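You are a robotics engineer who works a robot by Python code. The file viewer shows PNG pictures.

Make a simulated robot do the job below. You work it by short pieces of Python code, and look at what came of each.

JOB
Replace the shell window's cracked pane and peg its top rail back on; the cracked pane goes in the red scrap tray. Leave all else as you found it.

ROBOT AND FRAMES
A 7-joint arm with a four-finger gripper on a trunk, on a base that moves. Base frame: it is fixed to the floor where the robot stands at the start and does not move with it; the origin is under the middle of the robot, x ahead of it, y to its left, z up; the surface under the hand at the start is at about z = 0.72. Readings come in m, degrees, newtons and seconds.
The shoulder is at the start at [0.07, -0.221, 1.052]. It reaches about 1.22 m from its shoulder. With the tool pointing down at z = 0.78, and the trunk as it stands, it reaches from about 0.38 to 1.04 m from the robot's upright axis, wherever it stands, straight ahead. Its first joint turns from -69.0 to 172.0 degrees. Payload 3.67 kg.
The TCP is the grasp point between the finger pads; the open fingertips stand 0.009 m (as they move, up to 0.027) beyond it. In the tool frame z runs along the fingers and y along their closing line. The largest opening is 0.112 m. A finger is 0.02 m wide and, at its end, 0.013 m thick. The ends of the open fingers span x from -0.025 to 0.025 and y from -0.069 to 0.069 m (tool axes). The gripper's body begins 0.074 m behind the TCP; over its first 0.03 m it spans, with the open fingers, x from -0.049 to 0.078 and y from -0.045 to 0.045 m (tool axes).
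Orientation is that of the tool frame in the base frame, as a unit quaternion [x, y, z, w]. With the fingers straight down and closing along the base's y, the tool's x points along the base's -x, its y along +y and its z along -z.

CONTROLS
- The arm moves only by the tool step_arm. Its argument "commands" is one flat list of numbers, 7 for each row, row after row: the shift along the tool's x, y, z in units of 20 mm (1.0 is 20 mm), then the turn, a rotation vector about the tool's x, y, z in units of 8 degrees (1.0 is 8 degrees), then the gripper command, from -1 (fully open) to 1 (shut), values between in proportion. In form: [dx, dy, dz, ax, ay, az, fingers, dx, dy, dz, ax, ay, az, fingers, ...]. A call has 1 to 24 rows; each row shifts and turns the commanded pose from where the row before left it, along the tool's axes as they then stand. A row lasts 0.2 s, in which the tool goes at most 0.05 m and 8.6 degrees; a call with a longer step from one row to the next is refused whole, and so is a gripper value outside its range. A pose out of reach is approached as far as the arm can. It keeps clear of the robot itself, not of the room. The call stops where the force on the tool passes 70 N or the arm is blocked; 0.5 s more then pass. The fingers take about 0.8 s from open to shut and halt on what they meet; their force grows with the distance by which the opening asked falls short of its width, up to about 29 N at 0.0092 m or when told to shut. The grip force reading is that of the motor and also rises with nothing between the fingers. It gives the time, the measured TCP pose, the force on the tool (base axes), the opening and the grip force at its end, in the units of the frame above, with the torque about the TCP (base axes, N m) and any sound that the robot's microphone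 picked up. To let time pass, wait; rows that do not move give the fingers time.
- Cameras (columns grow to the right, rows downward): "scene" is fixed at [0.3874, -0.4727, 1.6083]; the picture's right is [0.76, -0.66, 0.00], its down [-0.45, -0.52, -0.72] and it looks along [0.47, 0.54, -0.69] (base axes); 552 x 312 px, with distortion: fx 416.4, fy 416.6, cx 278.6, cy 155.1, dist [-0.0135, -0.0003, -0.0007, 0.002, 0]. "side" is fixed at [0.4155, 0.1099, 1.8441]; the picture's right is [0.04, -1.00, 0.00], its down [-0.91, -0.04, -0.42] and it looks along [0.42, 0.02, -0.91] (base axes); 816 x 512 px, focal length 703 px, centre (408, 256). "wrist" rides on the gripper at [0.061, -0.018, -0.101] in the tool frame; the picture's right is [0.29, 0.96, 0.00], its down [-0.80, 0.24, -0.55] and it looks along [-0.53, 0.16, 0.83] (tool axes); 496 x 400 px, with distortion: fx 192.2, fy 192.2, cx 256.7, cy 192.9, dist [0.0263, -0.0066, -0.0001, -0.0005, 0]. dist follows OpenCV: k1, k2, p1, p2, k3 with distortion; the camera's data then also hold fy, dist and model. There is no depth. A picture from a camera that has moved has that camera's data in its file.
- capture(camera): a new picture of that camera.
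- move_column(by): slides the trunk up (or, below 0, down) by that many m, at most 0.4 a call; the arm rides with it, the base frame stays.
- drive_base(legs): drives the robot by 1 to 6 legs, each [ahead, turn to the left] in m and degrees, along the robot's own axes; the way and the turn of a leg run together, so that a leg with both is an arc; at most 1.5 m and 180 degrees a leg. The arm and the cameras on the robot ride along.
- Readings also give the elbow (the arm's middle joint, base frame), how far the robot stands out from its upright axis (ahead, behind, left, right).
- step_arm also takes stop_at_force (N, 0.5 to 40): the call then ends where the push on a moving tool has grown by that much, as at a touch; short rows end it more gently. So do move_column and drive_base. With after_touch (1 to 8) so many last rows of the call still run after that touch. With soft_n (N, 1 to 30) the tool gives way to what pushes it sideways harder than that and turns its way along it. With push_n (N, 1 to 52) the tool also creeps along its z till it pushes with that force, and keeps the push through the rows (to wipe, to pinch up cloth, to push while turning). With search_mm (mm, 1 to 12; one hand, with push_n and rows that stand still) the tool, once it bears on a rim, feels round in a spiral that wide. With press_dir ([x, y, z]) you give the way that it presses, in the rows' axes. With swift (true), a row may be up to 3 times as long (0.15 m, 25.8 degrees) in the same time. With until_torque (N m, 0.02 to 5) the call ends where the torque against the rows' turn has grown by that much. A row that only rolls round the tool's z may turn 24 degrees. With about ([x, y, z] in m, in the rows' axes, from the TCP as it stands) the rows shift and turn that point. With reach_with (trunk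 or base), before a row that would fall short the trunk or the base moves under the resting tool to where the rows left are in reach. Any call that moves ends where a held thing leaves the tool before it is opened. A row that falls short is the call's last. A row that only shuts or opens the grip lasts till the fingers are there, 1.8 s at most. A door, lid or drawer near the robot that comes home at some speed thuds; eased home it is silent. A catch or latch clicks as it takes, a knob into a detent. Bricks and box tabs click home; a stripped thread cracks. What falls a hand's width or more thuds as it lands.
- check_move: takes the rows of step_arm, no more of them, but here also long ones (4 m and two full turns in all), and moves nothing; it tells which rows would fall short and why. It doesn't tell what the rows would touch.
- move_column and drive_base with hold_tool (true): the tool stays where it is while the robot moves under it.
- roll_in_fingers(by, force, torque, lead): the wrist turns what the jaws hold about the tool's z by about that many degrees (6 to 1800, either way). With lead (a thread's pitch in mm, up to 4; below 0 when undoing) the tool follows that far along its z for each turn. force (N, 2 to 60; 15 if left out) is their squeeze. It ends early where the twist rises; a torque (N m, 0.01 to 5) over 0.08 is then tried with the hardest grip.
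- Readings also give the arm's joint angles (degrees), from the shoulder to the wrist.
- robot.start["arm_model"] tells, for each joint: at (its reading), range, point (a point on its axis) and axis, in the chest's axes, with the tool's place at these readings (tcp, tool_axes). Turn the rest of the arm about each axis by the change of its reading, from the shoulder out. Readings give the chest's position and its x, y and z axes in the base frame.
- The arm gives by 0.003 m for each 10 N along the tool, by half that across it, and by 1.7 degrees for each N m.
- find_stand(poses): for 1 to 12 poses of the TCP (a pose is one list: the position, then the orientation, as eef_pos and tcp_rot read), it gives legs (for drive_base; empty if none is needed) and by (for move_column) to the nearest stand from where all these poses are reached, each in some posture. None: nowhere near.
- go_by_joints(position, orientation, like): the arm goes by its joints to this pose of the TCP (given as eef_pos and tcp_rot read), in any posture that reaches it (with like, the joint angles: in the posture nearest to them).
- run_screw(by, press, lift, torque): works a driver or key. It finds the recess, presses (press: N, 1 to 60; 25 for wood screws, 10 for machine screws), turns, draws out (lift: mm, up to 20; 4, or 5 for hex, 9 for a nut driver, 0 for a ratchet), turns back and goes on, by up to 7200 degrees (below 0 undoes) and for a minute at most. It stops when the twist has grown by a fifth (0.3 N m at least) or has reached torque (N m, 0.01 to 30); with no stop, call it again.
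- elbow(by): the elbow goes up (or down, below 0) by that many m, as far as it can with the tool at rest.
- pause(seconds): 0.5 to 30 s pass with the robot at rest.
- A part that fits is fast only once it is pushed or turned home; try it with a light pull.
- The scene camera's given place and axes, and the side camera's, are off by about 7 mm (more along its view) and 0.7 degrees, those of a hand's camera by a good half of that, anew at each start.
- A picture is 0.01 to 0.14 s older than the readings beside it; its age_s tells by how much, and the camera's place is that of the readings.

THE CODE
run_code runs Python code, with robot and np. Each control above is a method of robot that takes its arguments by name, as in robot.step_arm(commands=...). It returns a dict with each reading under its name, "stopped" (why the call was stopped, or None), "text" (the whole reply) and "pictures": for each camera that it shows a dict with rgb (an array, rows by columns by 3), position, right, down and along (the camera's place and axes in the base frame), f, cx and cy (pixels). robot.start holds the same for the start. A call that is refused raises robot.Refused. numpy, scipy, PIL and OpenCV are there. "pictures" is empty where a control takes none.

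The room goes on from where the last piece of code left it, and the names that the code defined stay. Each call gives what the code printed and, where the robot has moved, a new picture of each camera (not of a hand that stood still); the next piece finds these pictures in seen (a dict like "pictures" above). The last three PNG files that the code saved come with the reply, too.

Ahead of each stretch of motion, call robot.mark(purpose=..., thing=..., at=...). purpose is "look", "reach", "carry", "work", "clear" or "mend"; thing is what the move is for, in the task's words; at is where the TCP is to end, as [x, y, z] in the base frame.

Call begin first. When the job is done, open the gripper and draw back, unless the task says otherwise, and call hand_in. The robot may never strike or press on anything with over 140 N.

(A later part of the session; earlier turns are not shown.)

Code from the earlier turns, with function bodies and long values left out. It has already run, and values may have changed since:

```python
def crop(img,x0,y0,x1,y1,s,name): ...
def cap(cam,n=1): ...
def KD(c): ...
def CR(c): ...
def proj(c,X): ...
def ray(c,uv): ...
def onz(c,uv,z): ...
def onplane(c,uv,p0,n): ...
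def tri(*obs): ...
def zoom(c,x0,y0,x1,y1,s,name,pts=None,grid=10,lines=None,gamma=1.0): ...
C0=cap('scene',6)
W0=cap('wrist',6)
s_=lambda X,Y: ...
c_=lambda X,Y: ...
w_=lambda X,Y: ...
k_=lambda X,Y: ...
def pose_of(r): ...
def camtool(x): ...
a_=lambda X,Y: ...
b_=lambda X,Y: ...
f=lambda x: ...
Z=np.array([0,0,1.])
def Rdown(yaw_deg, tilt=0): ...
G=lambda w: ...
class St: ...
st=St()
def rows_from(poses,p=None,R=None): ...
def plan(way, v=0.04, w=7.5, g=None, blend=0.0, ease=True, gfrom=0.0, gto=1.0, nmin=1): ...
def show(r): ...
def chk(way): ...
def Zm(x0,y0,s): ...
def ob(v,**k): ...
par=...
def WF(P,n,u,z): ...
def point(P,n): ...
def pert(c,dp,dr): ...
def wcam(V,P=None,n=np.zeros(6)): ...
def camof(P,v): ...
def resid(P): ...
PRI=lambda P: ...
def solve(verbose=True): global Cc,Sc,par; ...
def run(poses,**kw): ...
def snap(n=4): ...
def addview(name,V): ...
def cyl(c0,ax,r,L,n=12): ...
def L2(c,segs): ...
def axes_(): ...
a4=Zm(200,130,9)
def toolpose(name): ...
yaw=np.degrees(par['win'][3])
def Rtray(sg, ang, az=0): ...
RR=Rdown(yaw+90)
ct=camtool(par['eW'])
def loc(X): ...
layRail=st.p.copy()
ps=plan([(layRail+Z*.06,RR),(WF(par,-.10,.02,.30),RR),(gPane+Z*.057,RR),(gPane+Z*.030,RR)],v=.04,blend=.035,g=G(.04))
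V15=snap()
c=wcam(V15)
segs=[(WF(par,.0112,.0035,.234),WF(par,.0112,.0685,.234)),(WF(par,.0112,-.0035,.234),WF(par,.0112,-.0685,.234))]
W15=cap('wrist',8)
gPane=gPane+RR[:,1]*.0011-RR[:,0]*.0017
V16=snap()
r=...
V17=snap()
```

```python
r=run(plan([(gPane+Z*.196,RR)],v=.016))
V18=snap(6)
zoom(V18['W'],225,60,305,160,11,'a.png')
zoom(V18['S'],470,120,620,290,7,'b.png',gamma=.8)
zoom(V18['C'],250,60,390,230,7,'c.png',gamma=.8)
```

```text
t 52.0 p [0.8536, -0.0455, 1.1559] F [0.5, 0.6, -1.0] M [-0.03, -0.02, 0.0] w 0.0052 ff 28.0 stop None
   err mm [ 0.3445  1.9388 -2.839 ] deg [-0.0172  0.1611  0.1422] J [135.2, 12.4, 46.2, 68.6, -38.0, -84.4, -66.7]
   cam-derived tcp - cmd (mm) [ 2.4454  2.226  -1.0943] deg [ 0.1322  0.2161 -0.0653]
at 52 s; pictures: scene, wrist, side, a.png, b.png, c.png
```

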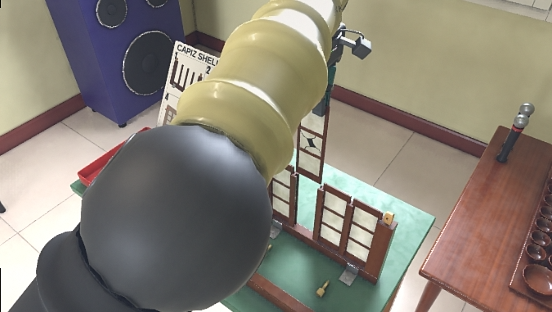

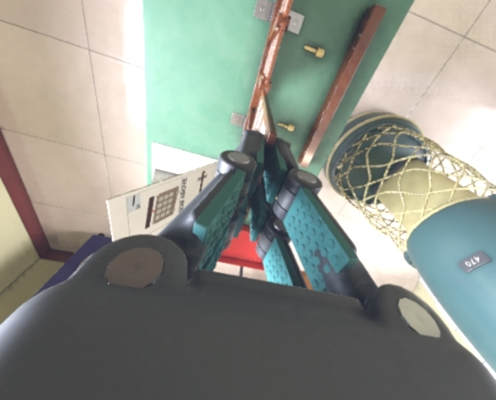

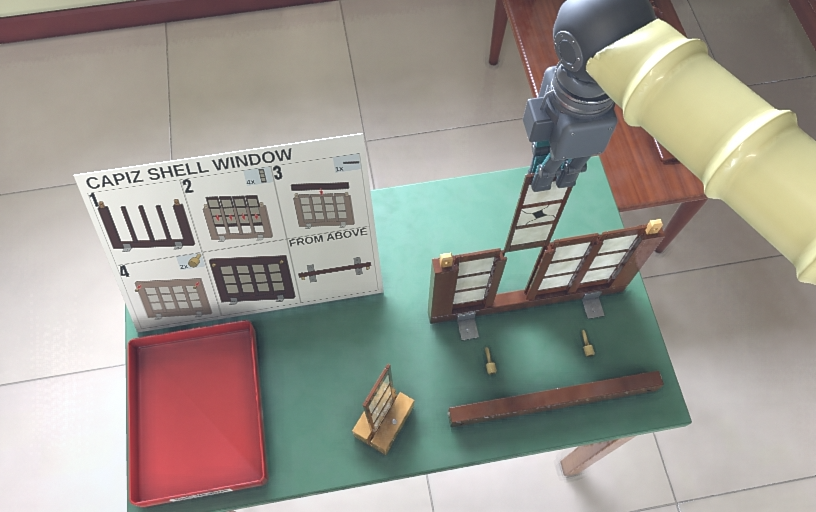

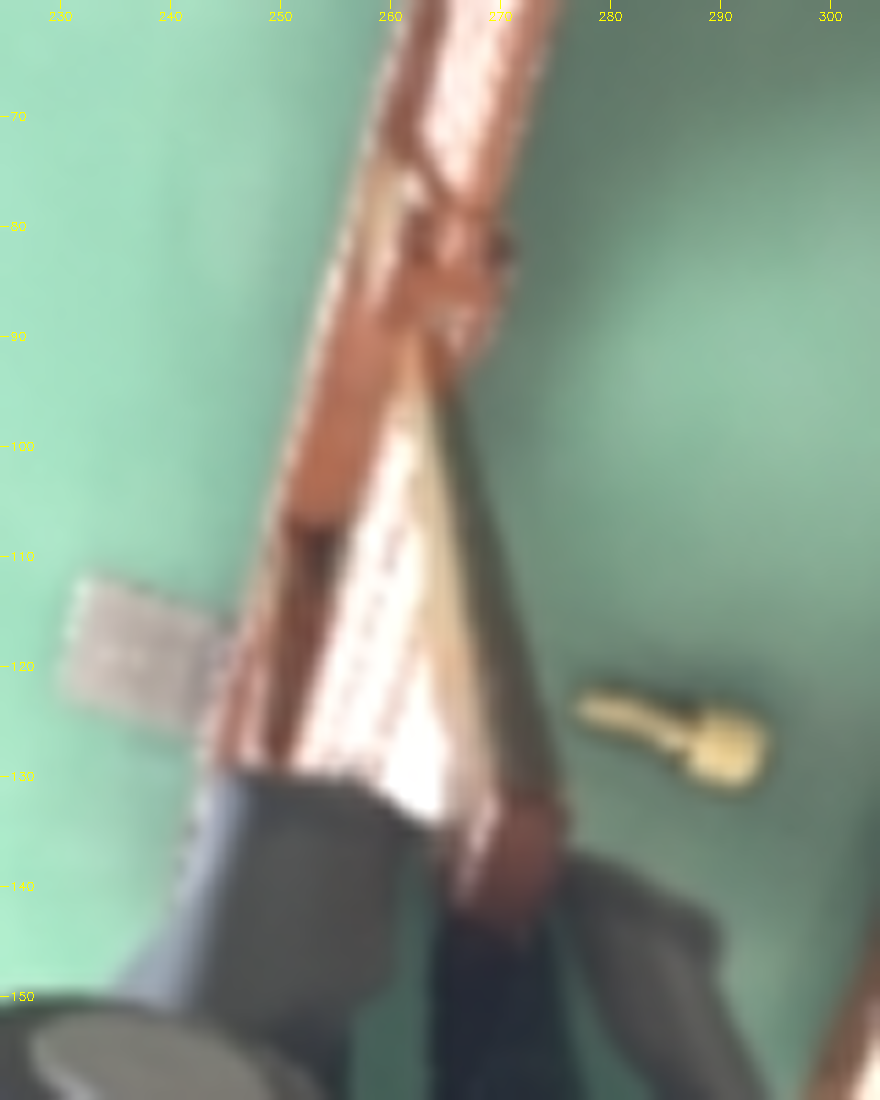

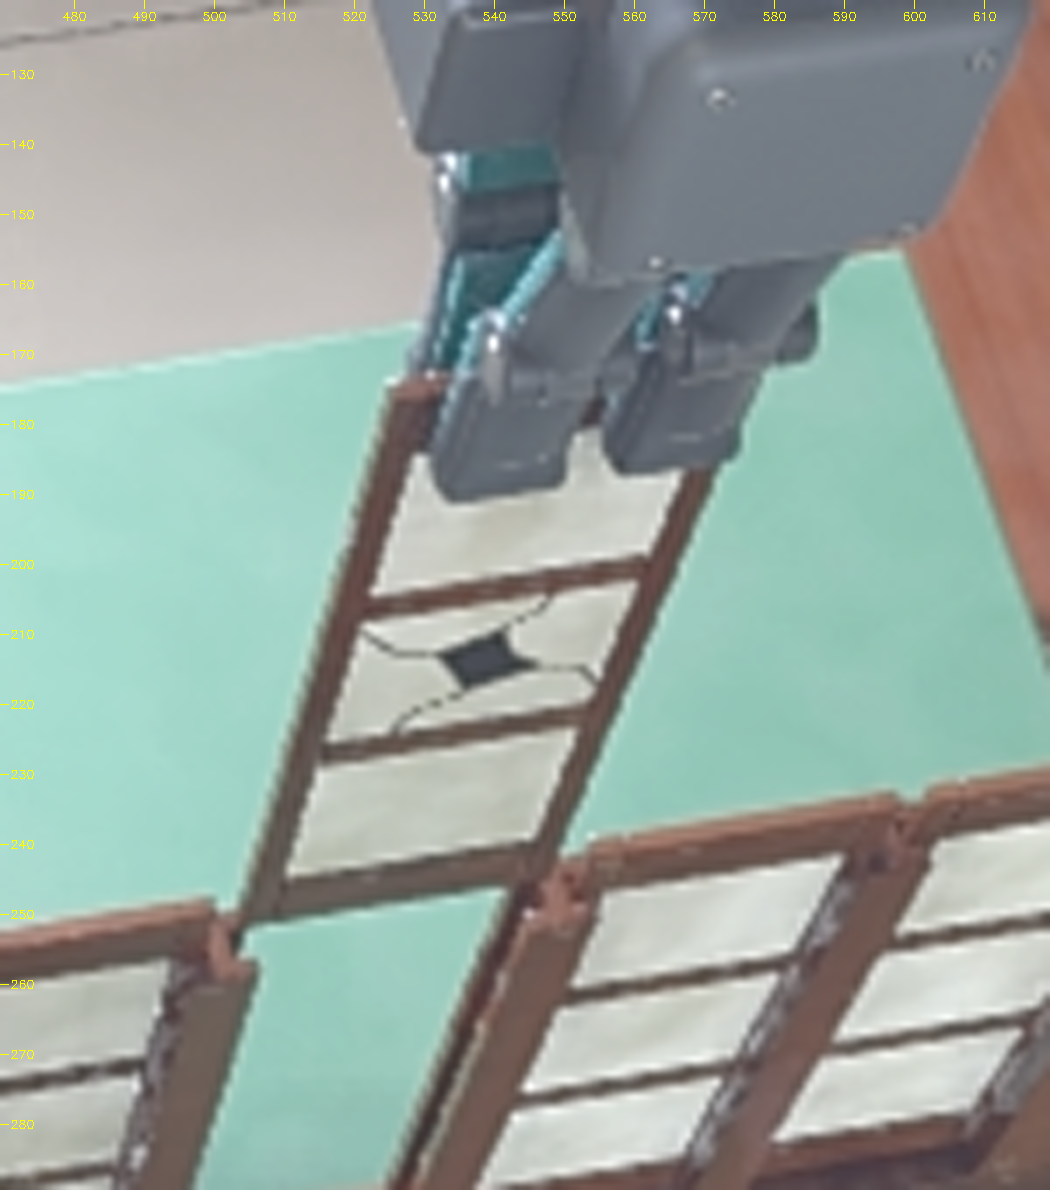

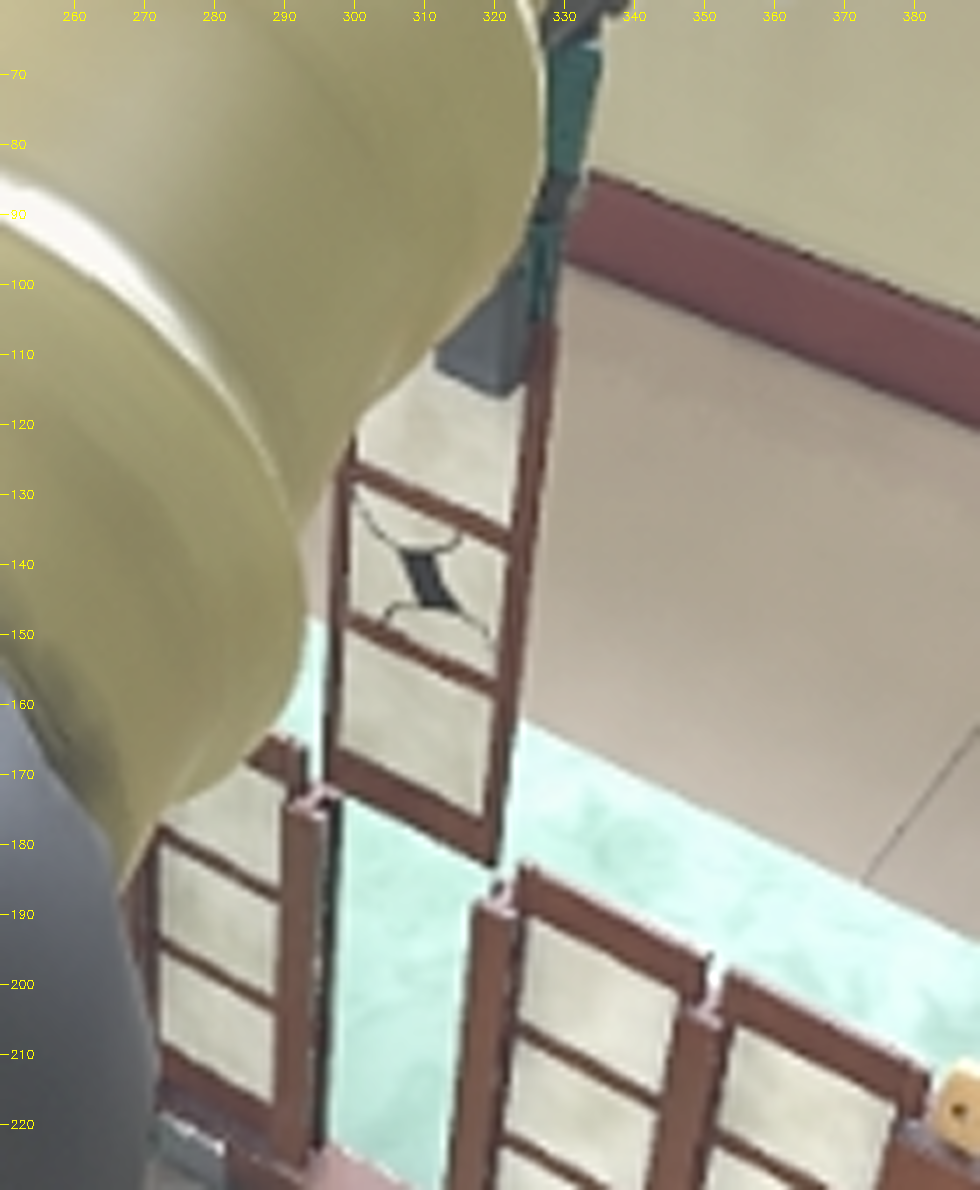

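```python
b18=Zm(470,120,7); c18=Zm(250,60,7)
for nm,a,b in[('botL',(250,924),(325,790)),('botR',(548,872),(495,868)),('crack',(488,660),(428,578))]:
    X,e=tri((Sc,b18(*a)),(Cc,c18(*b))); print(nm,loc(X),e)
print(loc(st.p))
ex=np.array([1.,0,0])
for nm,uv in dict(kn=a_(382,272),kn_out=a_(108,285),kn_in=a_(648,330),base=(134,266),kn2=b_(972,567),kn15=a4(258,215),kn15out=a4(65,300),tipback=a_(960,120)).items(): print(nm,onplane(ct,uv,[.0262,0,0],ex))
zoom(V18['S'],115,310,285,512,6,'a.png',gamma=.7)
zoom(C0,65,120,200,220,9,'b.png',gamma=.7)
zoom(W0,305,100,435,215,9,'c.png',gamma=.9)
```

```text
botL [0.0105 0.0668 0.2231] [0.0009, 0.0009]
botR [0.0105 0.0043 0.2266] [0.0003, 0.0003]
crack [0.0098 0.0356 0.3297] [0.0001, 0.0001]
[0.0101 0.0377 0.439 ]
kn [ 0.0262 -0.0692 -0.0403]
kn_out [ 0.0262 -0.0733 -0.0466]
kn_in [ 0.0262 -0.06   -0.0392]
base [ 0.0262 -0.0285 -0.078 ]
kn2 [ 0.0262  0.0688 -0.0406]
kn15 [ 0.0262 -0.0199 -0.0231]
kn15out [ 0.0262 -0.0259 -0.0361]
tipback [ 0.0262 -0.0663 -0.0004]
at 52 s; pictures: a.png, b.png, c.png
```

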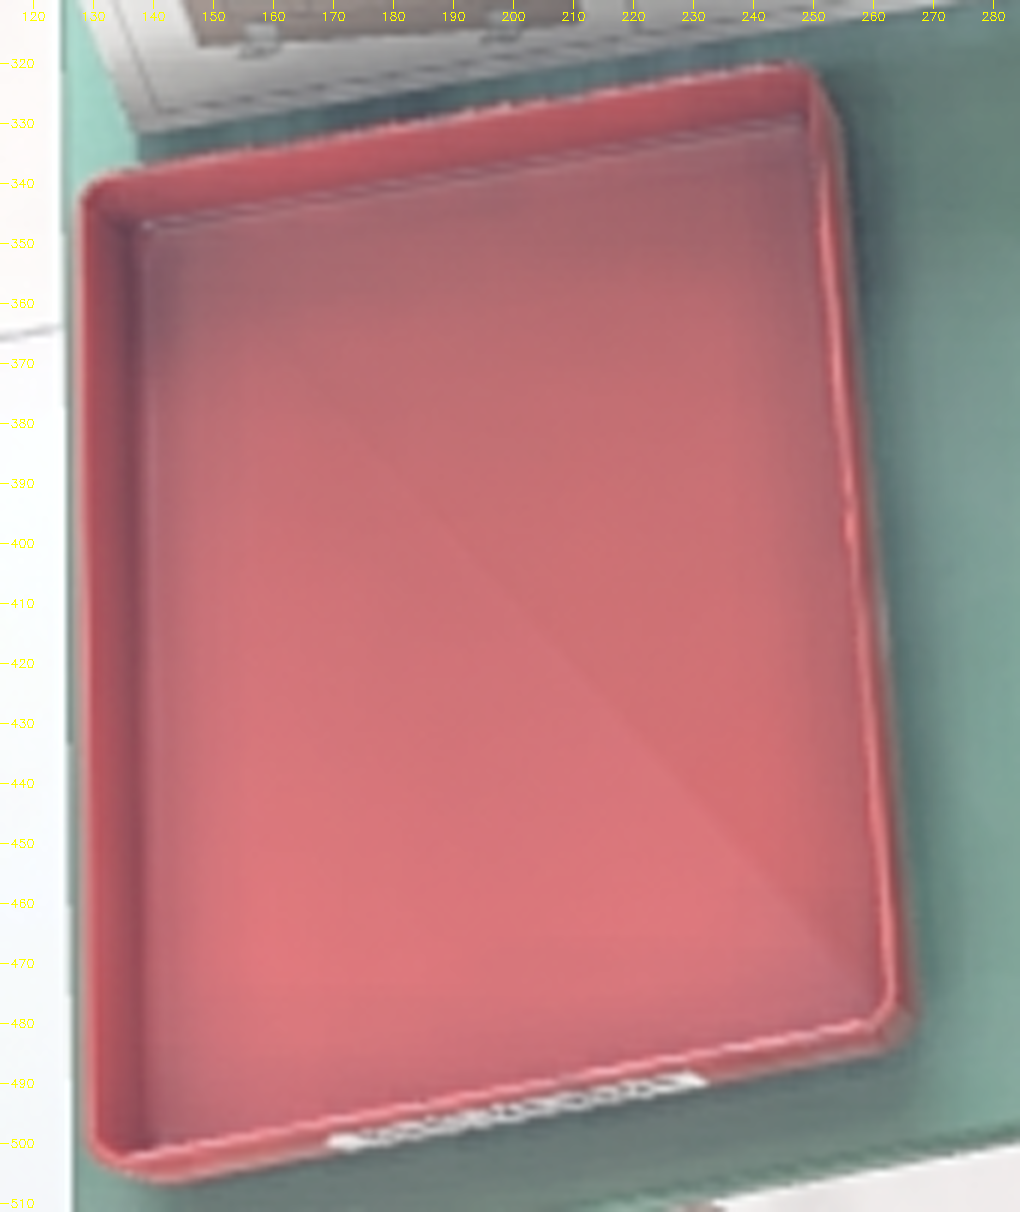

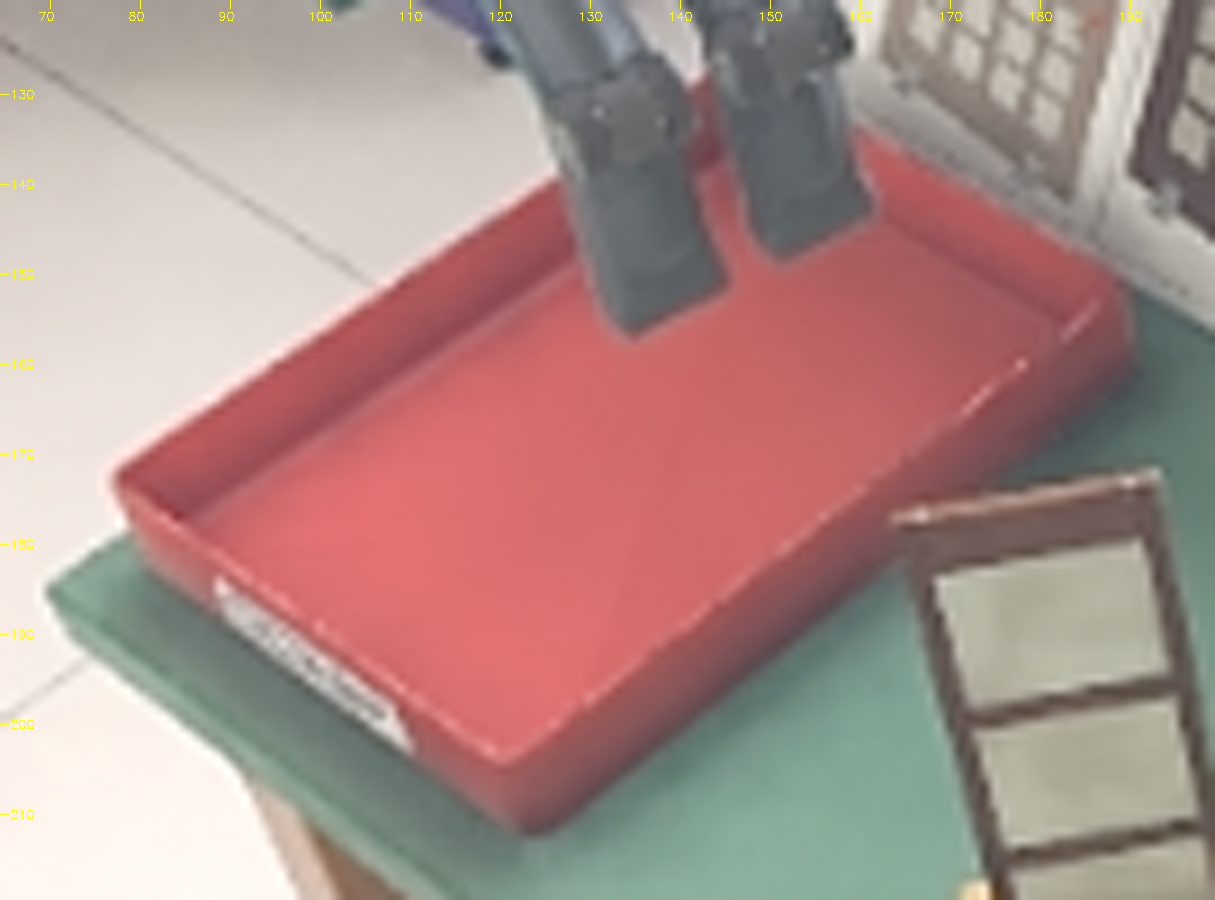

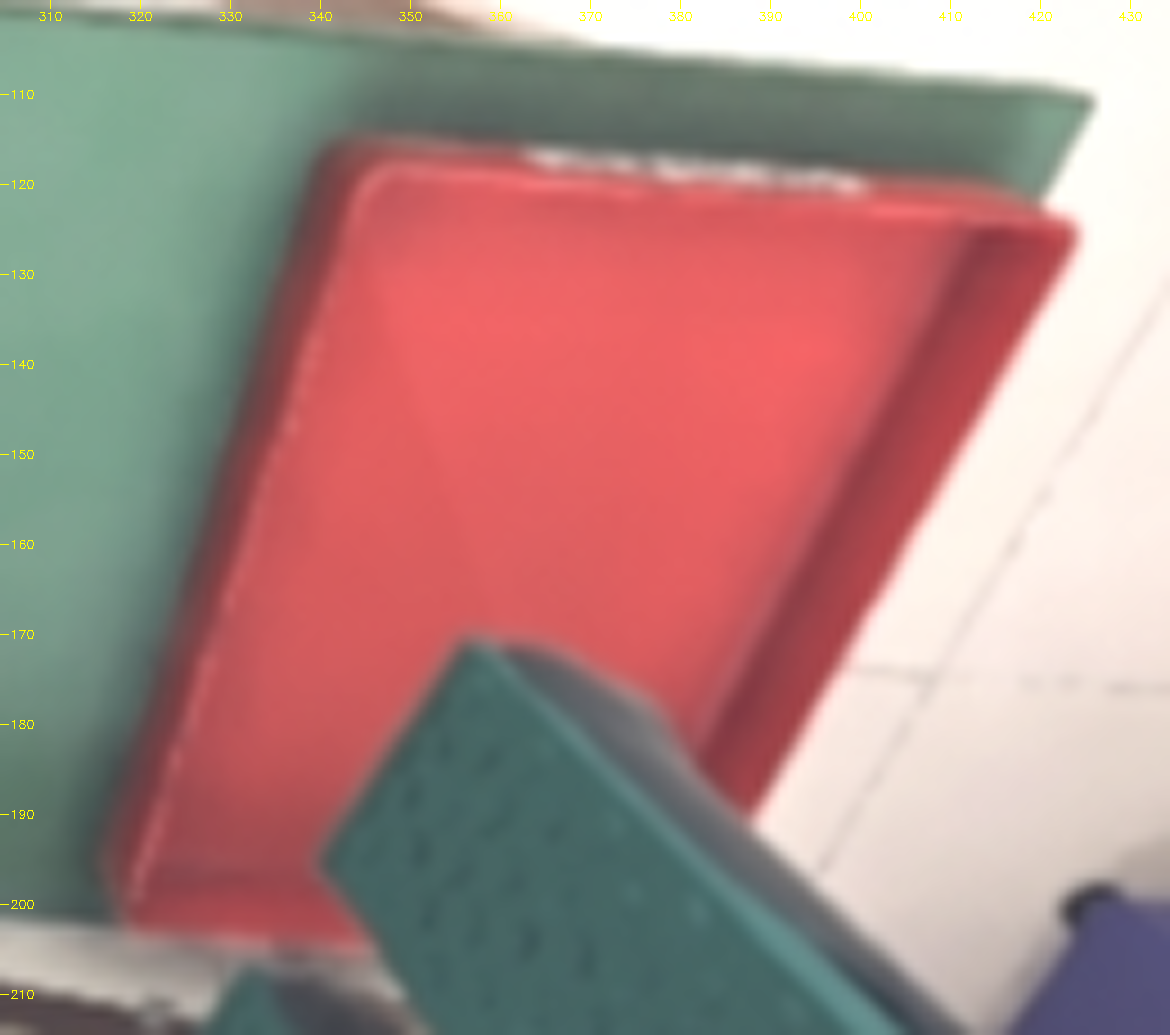

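```python
ta=Zm(115,310,6); tb=Zm(65,120,9); tc=Zm(305,100,9); Wc0=camof(par,'W0')
for nm,a,b,c_3 in[('near right',(886,1014),(503,760),(376,180)),('near left',(103,1152),(116,480),(1072,226)),('far right',(806,72),(1108,284),(130,922))]:
    X,e=tri((Sc,ta(*a)),(Cc,tb(*b)),(Wc0,tc(*c_3))); print(nm,loc(X),e)
for q in[(150,226),(800,126),(480,176)]: print('far floor edge',loc(onz(Sc,ta(*q),.723)))
for q in[(480,1088),(480,118)]: print('rim',loc(onz(Sc,ta(*q),.72+.036)))
```

```text
near right [-0.2104  0.4682  0.0397] [0.0004, 0.0006, 0.001]
near left [-0.2101  0.6609  0.0372] [0.0007, 0.0003, 0.001]
far right [0.0375 0.4665 0.0444] [0.0015, 0.0015, 0.0011]
far floor edge [0.0417 0.6567 0.0033]
far floor edge [0.0395 0.4765 0.0033]
far floor edge [0.0403 0.5657 0.0033]
rim [-0.2103  0.5693  0.0363]
rim [0.0445 0.5567 0.0363]
at 52 s; pictures: none, as the robot has not moved
```

```python
LP=.214
def viaB(n,u,z,a):
    R=Rtray(1,a); return (WF(par,n,u,z)-R[:,2]*LP,R)
def zt(w): return .025-(.055-np.sqrt(.055**2-(w/2-.015)**2))
def viaF(n,u,z,a,w):
    R=Rtray(1,a); return (WF(par,n,u,z)-R[:,2]*zt(w)-R[:,1]*w/2,R,G(w))
wayT=[viaB(.008,.04,.272,0),viaB(-.02,.33,.275,28),viaB(-.005,.52,.13,58),viaB(.02,.555,.04,68),viaB(.024,.555,.009,70)]
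psT=plan(wayT,v=.04,blend=.02)
for p,R,g in psT: print(loc(p),loc(p+R[:,2]*LP))
lay=[viaF(-.1555,.555,.069,70,.012),viaF(-.156,.555,.068,67,.022),viaF(-.157,.555,.064,60,.032),viaF(-.159,.555,.058,53,.04),viaF(-.161,.555,.051,46,.045),viaF(-.163,.555,.044,39,.045),viaF(-.166,.555,.037,32,.045),viaF(-.169,.555,.032,26,.045),viaF(-.174,.555,.029,21,.045),viaF(-.180,.555,.029,17,.045),viaF(-.183,.555,.034,15,.045)]
RS=Rdown(153.4)
chk(wayT+[(a,b) for a,b,c in lay[3::3]]+[(WF(par,-.16,.5,.27),Rdown(yaw+110)),((.651,.155,1.0),RS),((.651,.155,.94),RS)])
```

```text
[0.0092 0.0387 0.4589] [0.0092 0.0387 0.2449]
[0.0026 0.0523 0.4843] [0.0068 0.0523 0.2703]
[-0.0133  0.088   0.4823] [0.004 0.088 0.269]
[-0.0294  0.1244  0.4796] [0.0009 0.1244 0.2677]
[-0.0455  0.1608  0.4768] [-0.0023  0.1608  0.2672]
[-0.0616  0.1972  0.474 ] [-0.0056  0.1972  0.2675]
[-0.0778  0.2336  0.4713] [-0.0092  0.2336  0.2686]
[-0.0939  0.27    0.4685] [-0.013   0.27    0.2704]
[-0.11    0.3064  0.4657] [-0.0171  0.3064  0.2729]
[-0.1235  0.3387  0.4532] [-0.0184  0.3387  0.2668]
[-0.1324  0.3643  0.4241] [-0.0145  0.3643  0.2455]
[-0.1412  0.3897  0.3947] [-0.0112  0.3897  0.2247]
[-0.15    0.4151  0.3652] [-0.0084  0.4151  0.2047]
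[-0.1589  0.4405  0.3357] [-0.0064  0.4405  0.1856]
[-0.1677  0.4659  0.3062] [-0.0051  0.4659  0.1671]
[-0.1765  0.4913  0.2767] [-0.0046  0.4913  0.1493]
[-0.1845  0.5156  0.2466] [-0.004   0.5156  0.1315]
[-0.1843  0.5295  0.2101] [0.0023 0.5295 0.1054]
[-0.1818  0.5403  0.1718] [0.0102 0.5403 0.0773]
[-0.1793  0.5511  0.1335] [0.0176 0.5511 0.0496]
[-0.1775  0.555   0.0942] [0.0228 0.555  0.0188]
[-0.1771  0.555   0.0822] [0.024 0.555 0.009]
every row is in reach
at 52 s; pictures: scene, wrist, side
```

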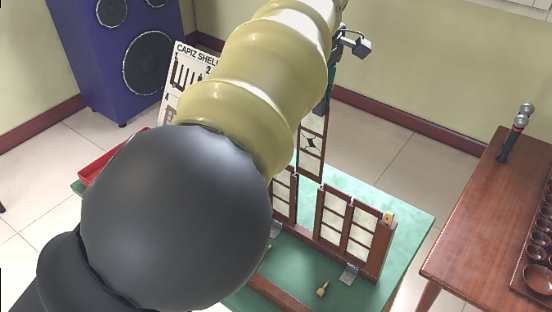

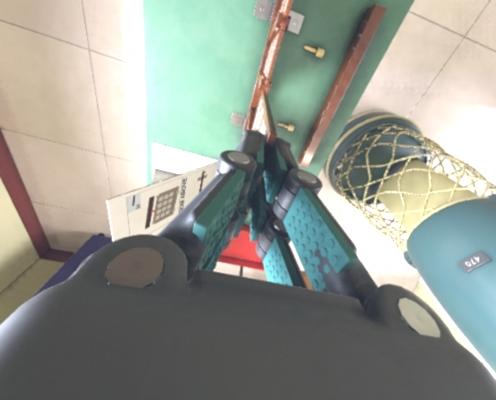

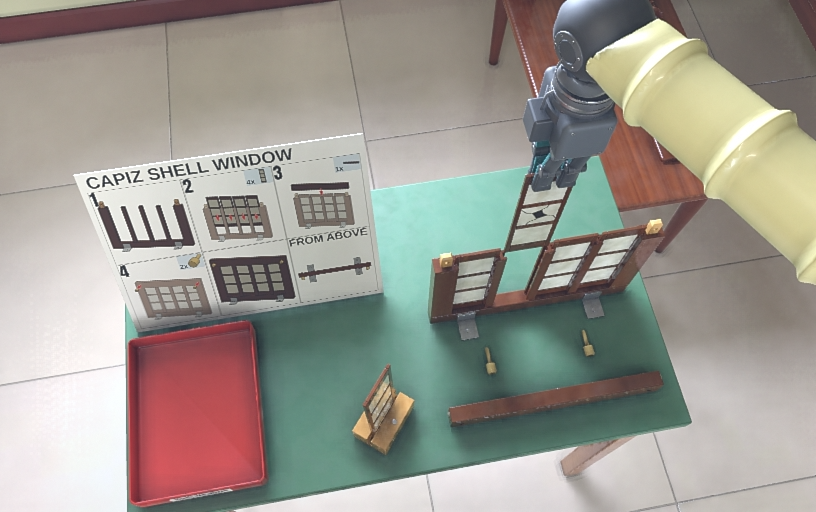

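```python
robot.mark(purpose='carry',thing='cracked pane: into the red scrap tray',at=list(wayT[-1][0]))
wayT=[viaB(.010,.038,.285,0),viaB(-.02,.33,.28,28),viaB(-.005,.52,.13,58),viaB(.016,.555,.05,68),viaB(.021,.555,.024,70)]
r=run(plan(wayT,v=.038,blend=.018))
V19=snap()
tp=[st.p+st.R[:,2]*z+st.R[:,0]*x for z,x in[(.01,-.0325),(.01,.0325),(LP,.0325),(LP,-.0325)]]
segs=list(zip(tp,tp[1:]+tp[:1]))
zoom(V19['S'],115,310,285,512,5,'a.png',gamma=.7,lines=L2(Sc,segs))
zoom(V19['C'],45,110,200,220,8,'b.png',gamma=.7,lines=L2(Cc,segs))
```

```text
t 58.4 p [0.5588, 0.4176, 0.817] F [0.6, -0.6, 0.2] M [-0.01, 0.03, -0.03] w 0.0052 ff 27.3 stop None
   err mm [ 0.7464 -0.3954  0.0687] deg [-0.1497  0.0734 -0.1113] J [106.6, -23.8, 62.4, 103.0, -144.1, -91.8, 39.7]
   cam-derived tcp - cmd (mm) [ 2.4146 -1.4505 -0.849 ] deg [-0.0956 -0.0552 -0.1895]
at 58 s; pictures: scene, wrist, side, a.png, b.png
```

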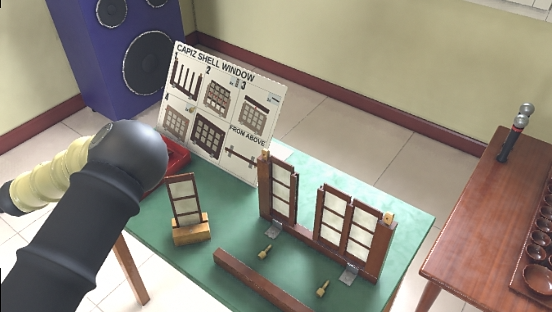

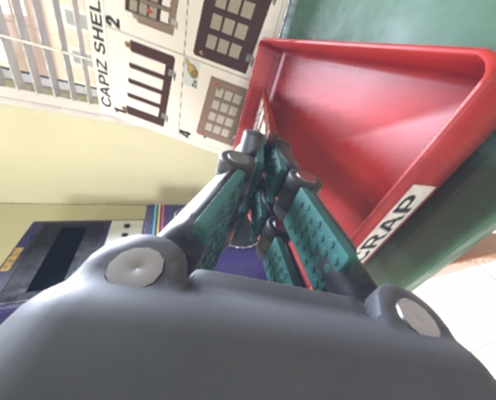

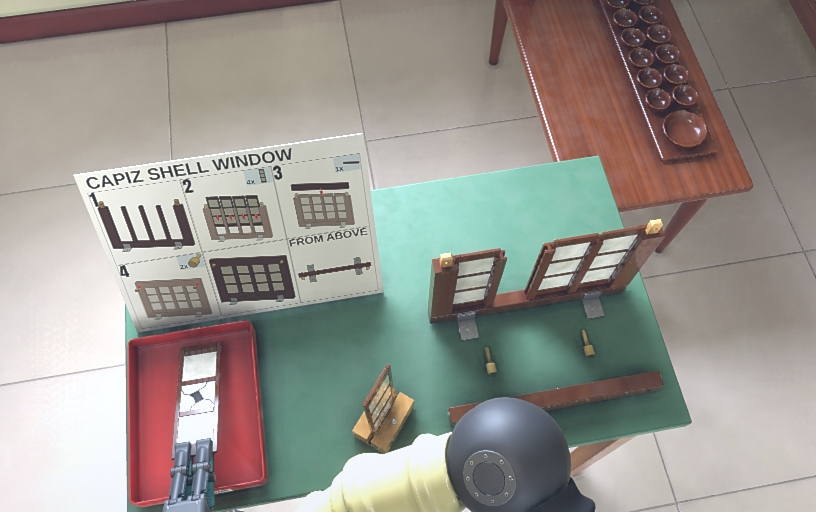

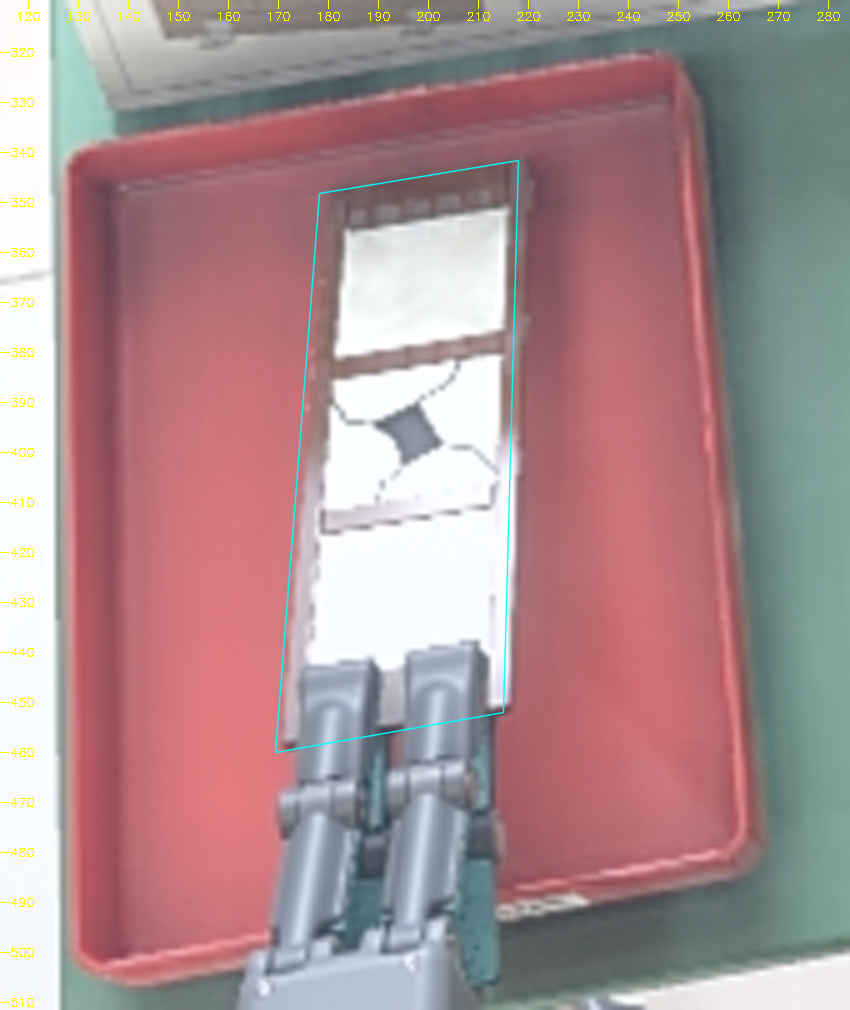

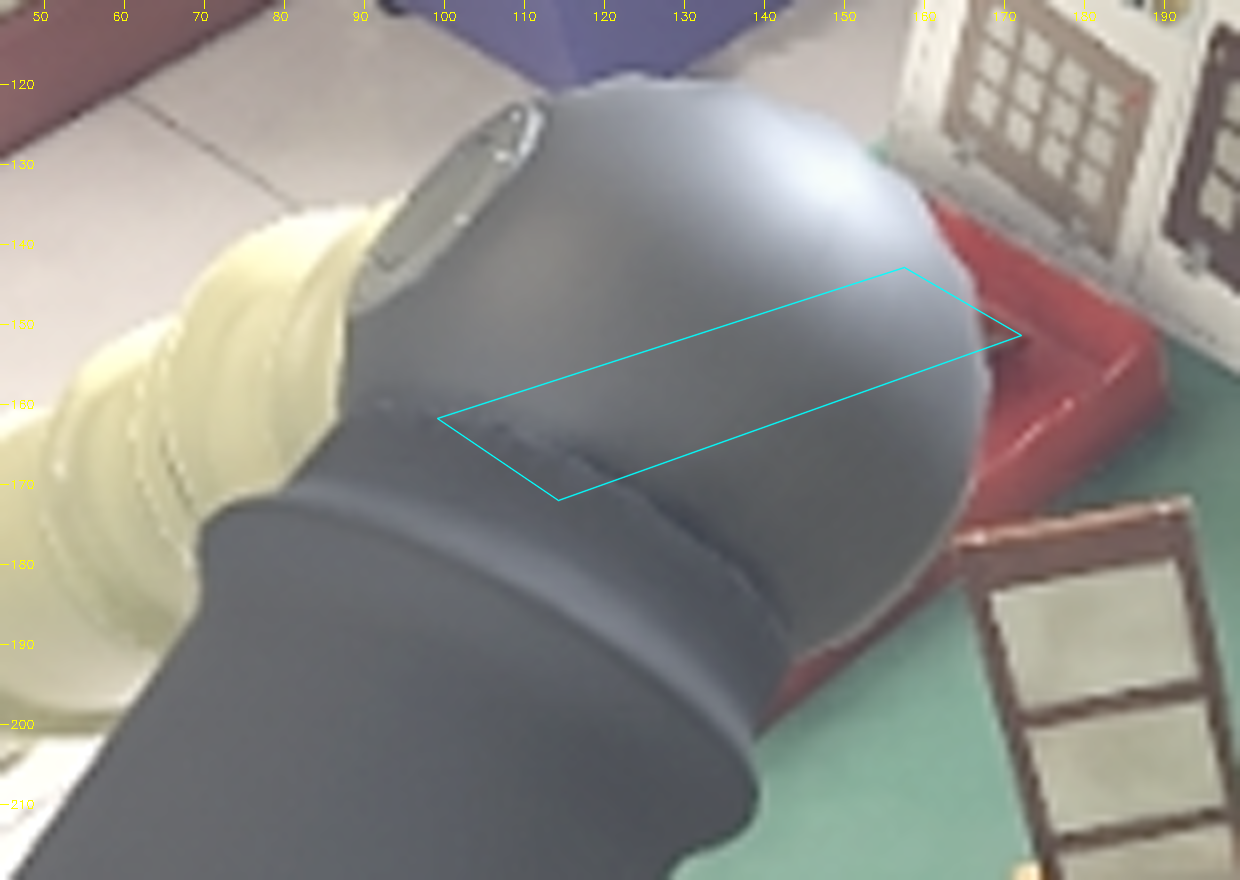

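```python
print(st.r['elbow'])
land=viaB(.024,.555,.009,70)
res=robot.check_move(commands=rows_from([(land[0],land[1],1.)]+lay)); print(res['text'])
if 'every row is in reach' in res['text']:
    r=run(plan([land],v=.005,ease=False)); print(r['elbow'])
    V20=snap(2); zoom(V20['W'],200,20,400,220,5,'a.png',gamma=.8)
```

```text
[0.5186, 0.0181, 1.1682]
every row is in reach
t 59.5 p [0.5615, 0.4187, 0.8009] F [0.5, -0.3, -0.3] M [0.0, 0.05, -0.01] w 0.0052 ff 28.0 stop None
   err mm [ 0.5141  0.0707 -1.0313] deg [-0.2499 -0.0508 -0.0895] J [105.0, -23.8, 61.7, 102.2, -145.4, -91.9, 39.4]
[0.5196, 0.0194, 1.1539]
   cam-derived tcp - cmd (mm) [ 2.4838 -0.8146 -1.1409] deg [-0.0414 -0.0816 -0.1731]
at 60 s; pictures: scene, wrist, side, a.png
```

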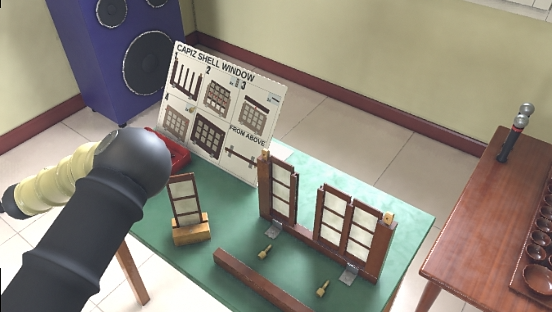

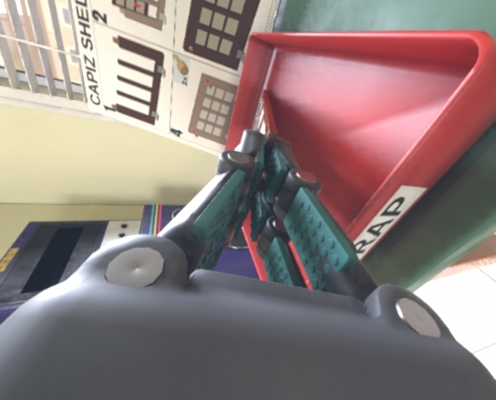

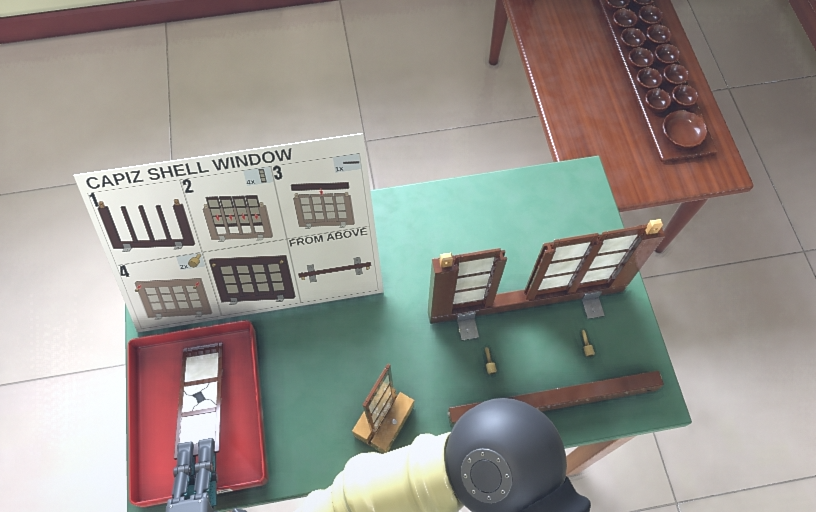

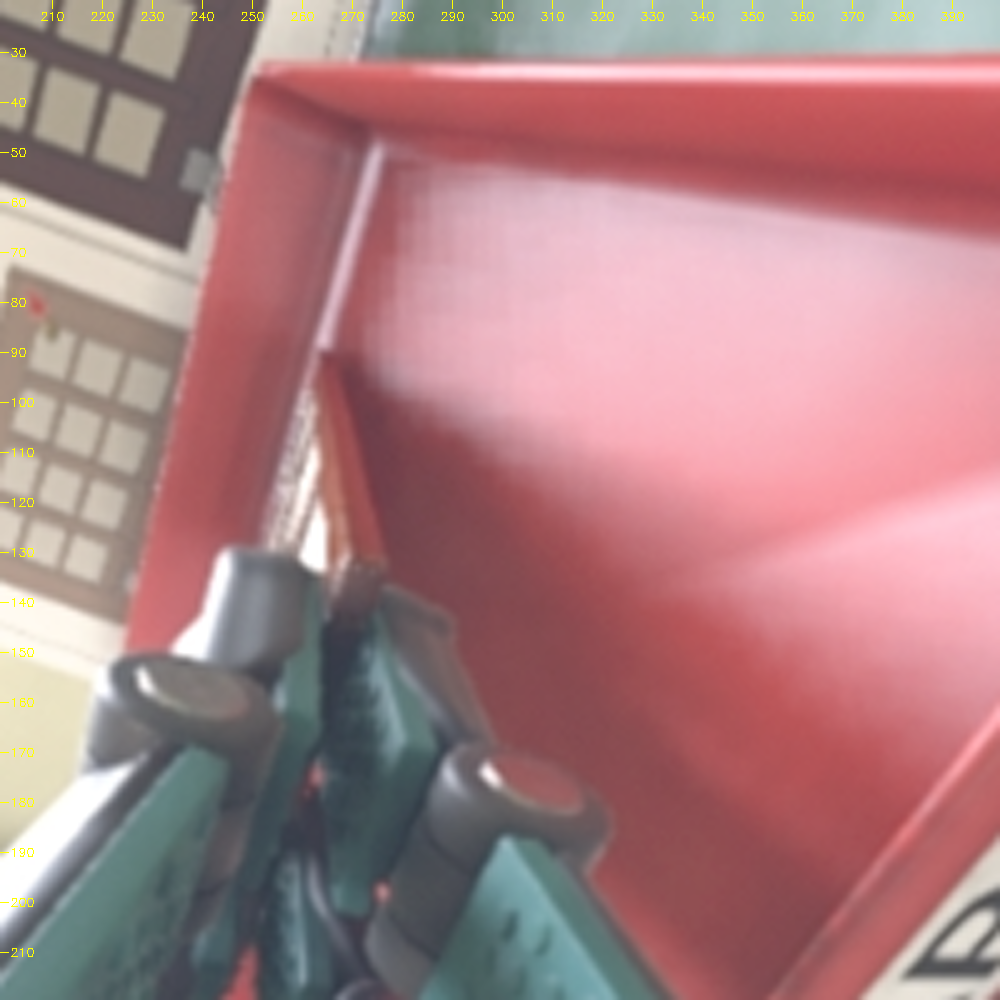

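```python
robot.mark(purpose='carry',thing='cracked pane: lower it flat in the red scrap tray',at=list(lay[-1][0]))
r=run([viaF(-.1555,.555,.069,70,.012),viaF(-.1555,.555,.069,70,.022)])
r=run([viaF(-.156,.555,.068,67,.03),viaF(-.157,.555,.064,60,.038)]+lay[3:])
print(r['elbow'])
V21=snap(2); zoom(V21['W'],150,0,400,290,4,'a.png',gamma=.8); zoom(V21['S'],115,310,285,512,5,'b.png',gamma=.7)
```

```text
t 60.3 p [0.563, 0.42, 0.8071] F [-1.1, 0.2, -0.8] M [0.0, 0.0, -0.04] w 0.022 ff 0.5 stop None
   err mm [ 0.0583  0.9479 -0.4763] deg [-0.1575 -0.0409 -0.2215] J [105.0, -23.4, 62.4, 102.2, -145.4, -91.9, 38.6]
t 62.6 p [0.571, 0.422, 0.7816] F [-1.2, 0.4, 0.4] M [-0.03, 0.0, -0.01] w 0.0454 ff 0.0 stop None
   err mm [ 0.7383  1.3655 -1.6143] deg [ 0.2221 -0.1763 -0.0537] J [95.4, -14.1, 79.3, 87.6, -99.7, -78.1, 1.7]
[0.565, -0.0592, 1.091]
   cam-derived tcp - cmd (mm) [ 2.7015 -0.1617 -1.0204] deg [ 0.2161 -0.3138 -0.2196]
at 63 s; pictures: scene, wrist, side, a.png, b.png
```

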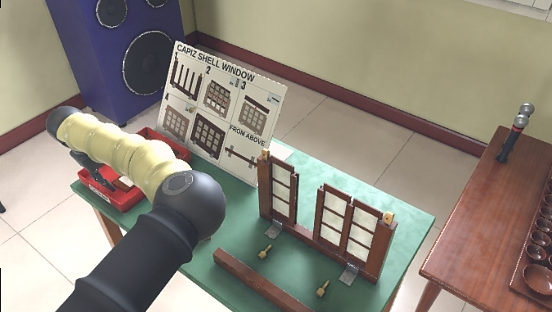

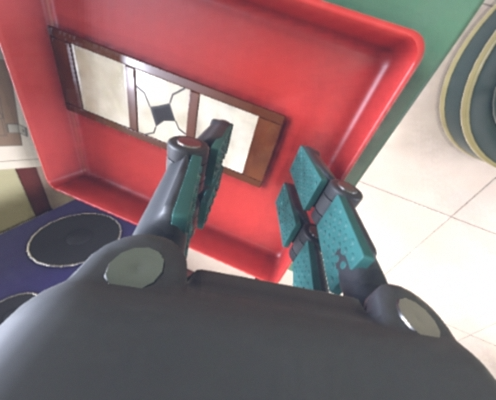

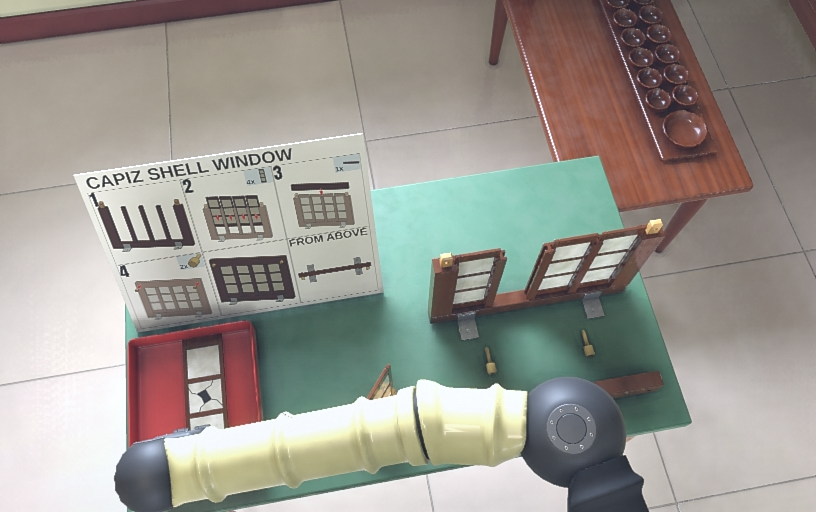

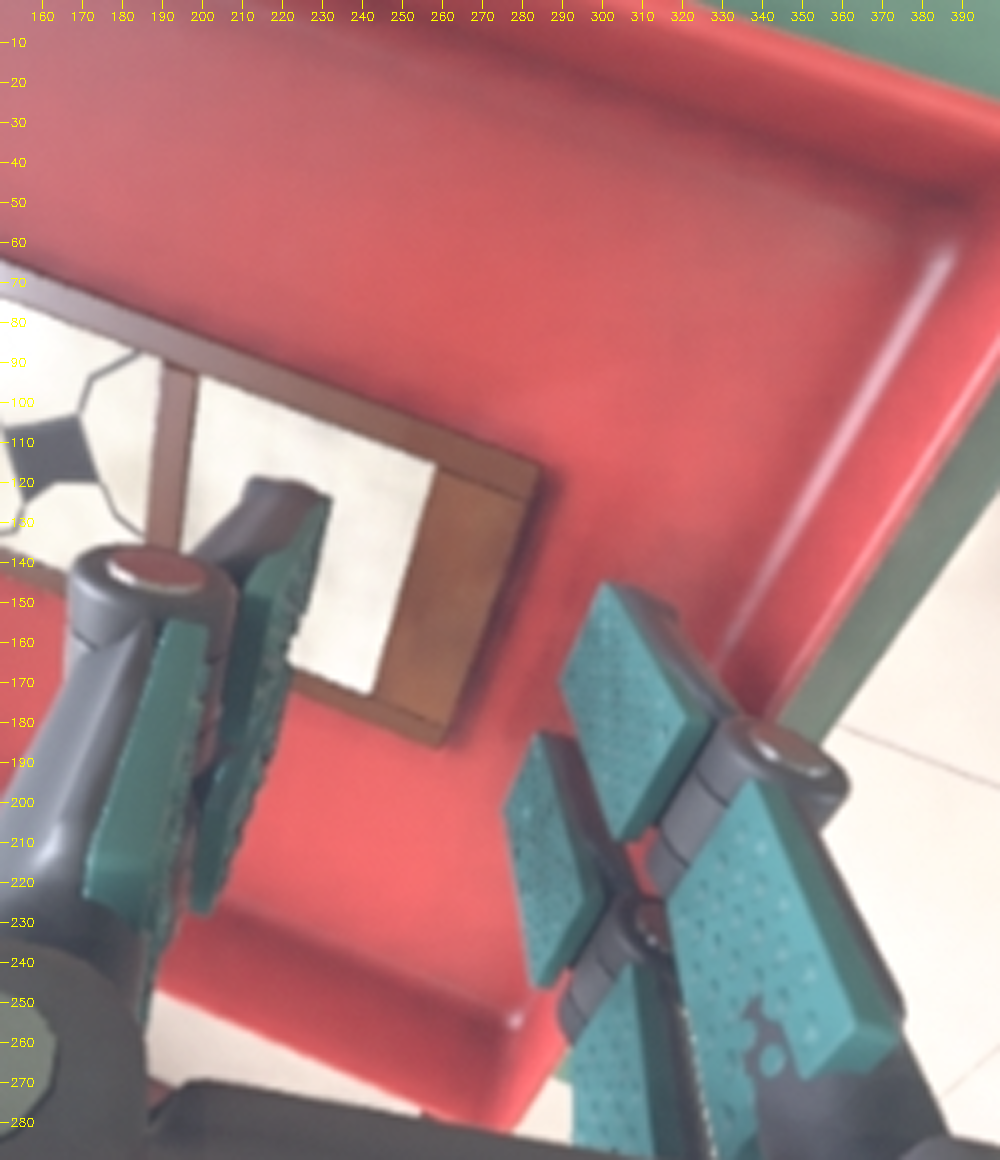

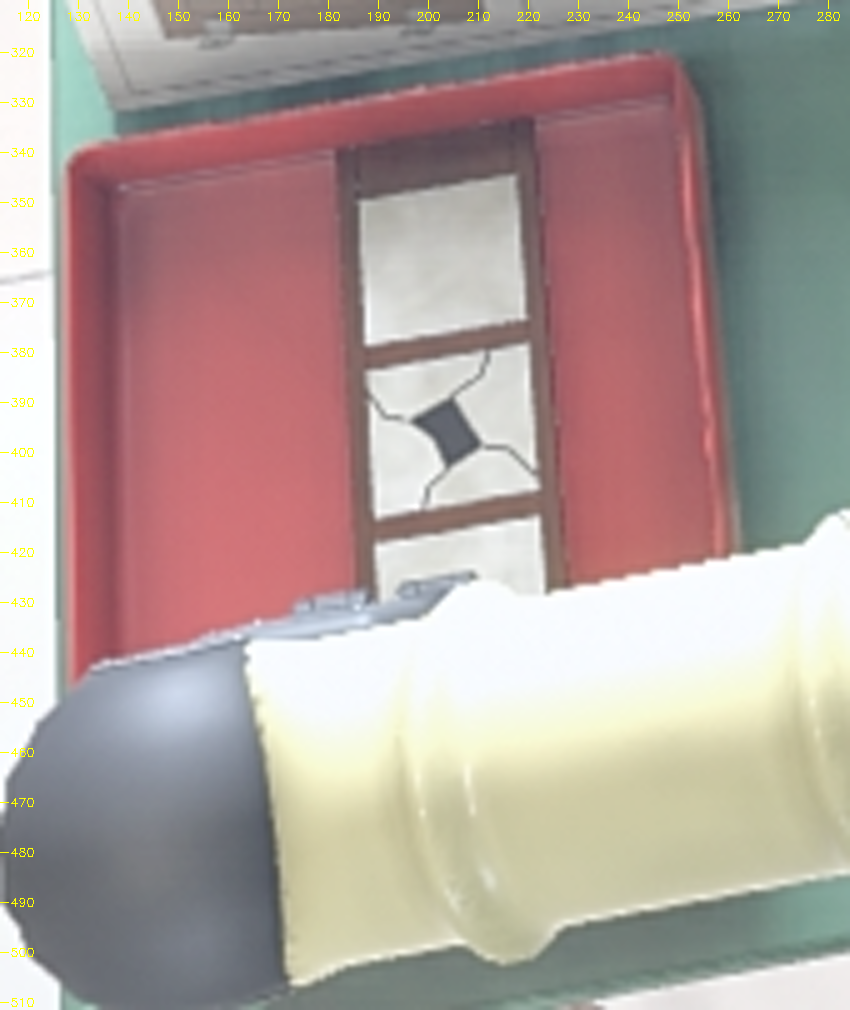

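```python
spC=(par['spL']+par['spR'])/2; d=par['spR']-par['spL']; yS=np.degrees(np.arctan2(d[1],d[0]))+180; print(spC,yS)
RS=Rdown(yS); gSp=spC+Z*.009
way=[(st.p+Z*.07,Rtray(1,12)),(np.array([.60,.34,1.02]),Rdown(yaw+112)),(gSp+Z*.068,RS),(gSp+Z*.032,RS)]
ps=plan(way,v=.04,blend=.03,g=G(.04))
res=robot.check_move(commands=rows_from(ps)); print(len(ps),res['text'])
if 'every row is in reach' in res['text']:
    robot.mark(purpose='reach',thing='spare pane',at=list(gSp))
    r=run(ps); print(r['text'])
    V22=snap(6)
    zoom(V22['W'],205,60,320,230,7,'a.png',pts=proj(ct,[[x,y,.041] for x in(-.0325,0,.0325) for y in(-.0025,.0025)]))
    zoom(V22['S'],330,330,450,465,8,'b.png',gamma=.8)
```

```text
[0.6508 0.1553 0.9333] 153.18392592935896
14 every row is in reach
t 66.0 p [0.6506, 0.1552, 0.9724] F [-0.9, 0.0, 0.0] M [0.01, 0.02, -0.01] w 0.0399 ff 0.1 stop None
   err mm [-0.1744 -0.0567 -1.8722] deg [ 0.2228 -0.0531 -0.1175] J [101.0, 14.6, 93.1, 98.9, -78.6, -93.9, -68.1]
t: 66.0
eef_pos: [0.6506, 0.1552, 0.9724]
tcp_rot: [0.973, -0.233, 0.0, -0.002]
wrist_force: [-0.9, 0.0, 0.0]
moment: [0.01, 0.02, -0.01]
gripper_width: 0.0399
finger_force: 0.1
joint angles: [101.0, 14.6, 93.1, 98.9, -78.6, -93.9, -68.1]
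elbow: [0.5733, -0.3176, 1.1522]
joints allow a turn about the tool's z of: [280.0, -100.0]
trunk travel left (down, up): [-0.5, 0.34]
robot x, y, heading: [-0.0009, -0.0017, 0.2]
stands out: [0.737, 0.28, 0.3, 0.385]
chest position: [-0.0, 0.0003, 1.0524]
chest axes: [[1.0, -0.0002, -0.0002], [0.0002, 1.0, 0.0002], [0.0002, -0.0002, 1.0]]
   cam-derived tcp - cmd (mm) [ 2.5143  0.4961 -0.7565] deg [ 0.2011 -0.1152 -0.2237]
at 66 s; pictures: scene, wrist, side, a.png, b.png
```

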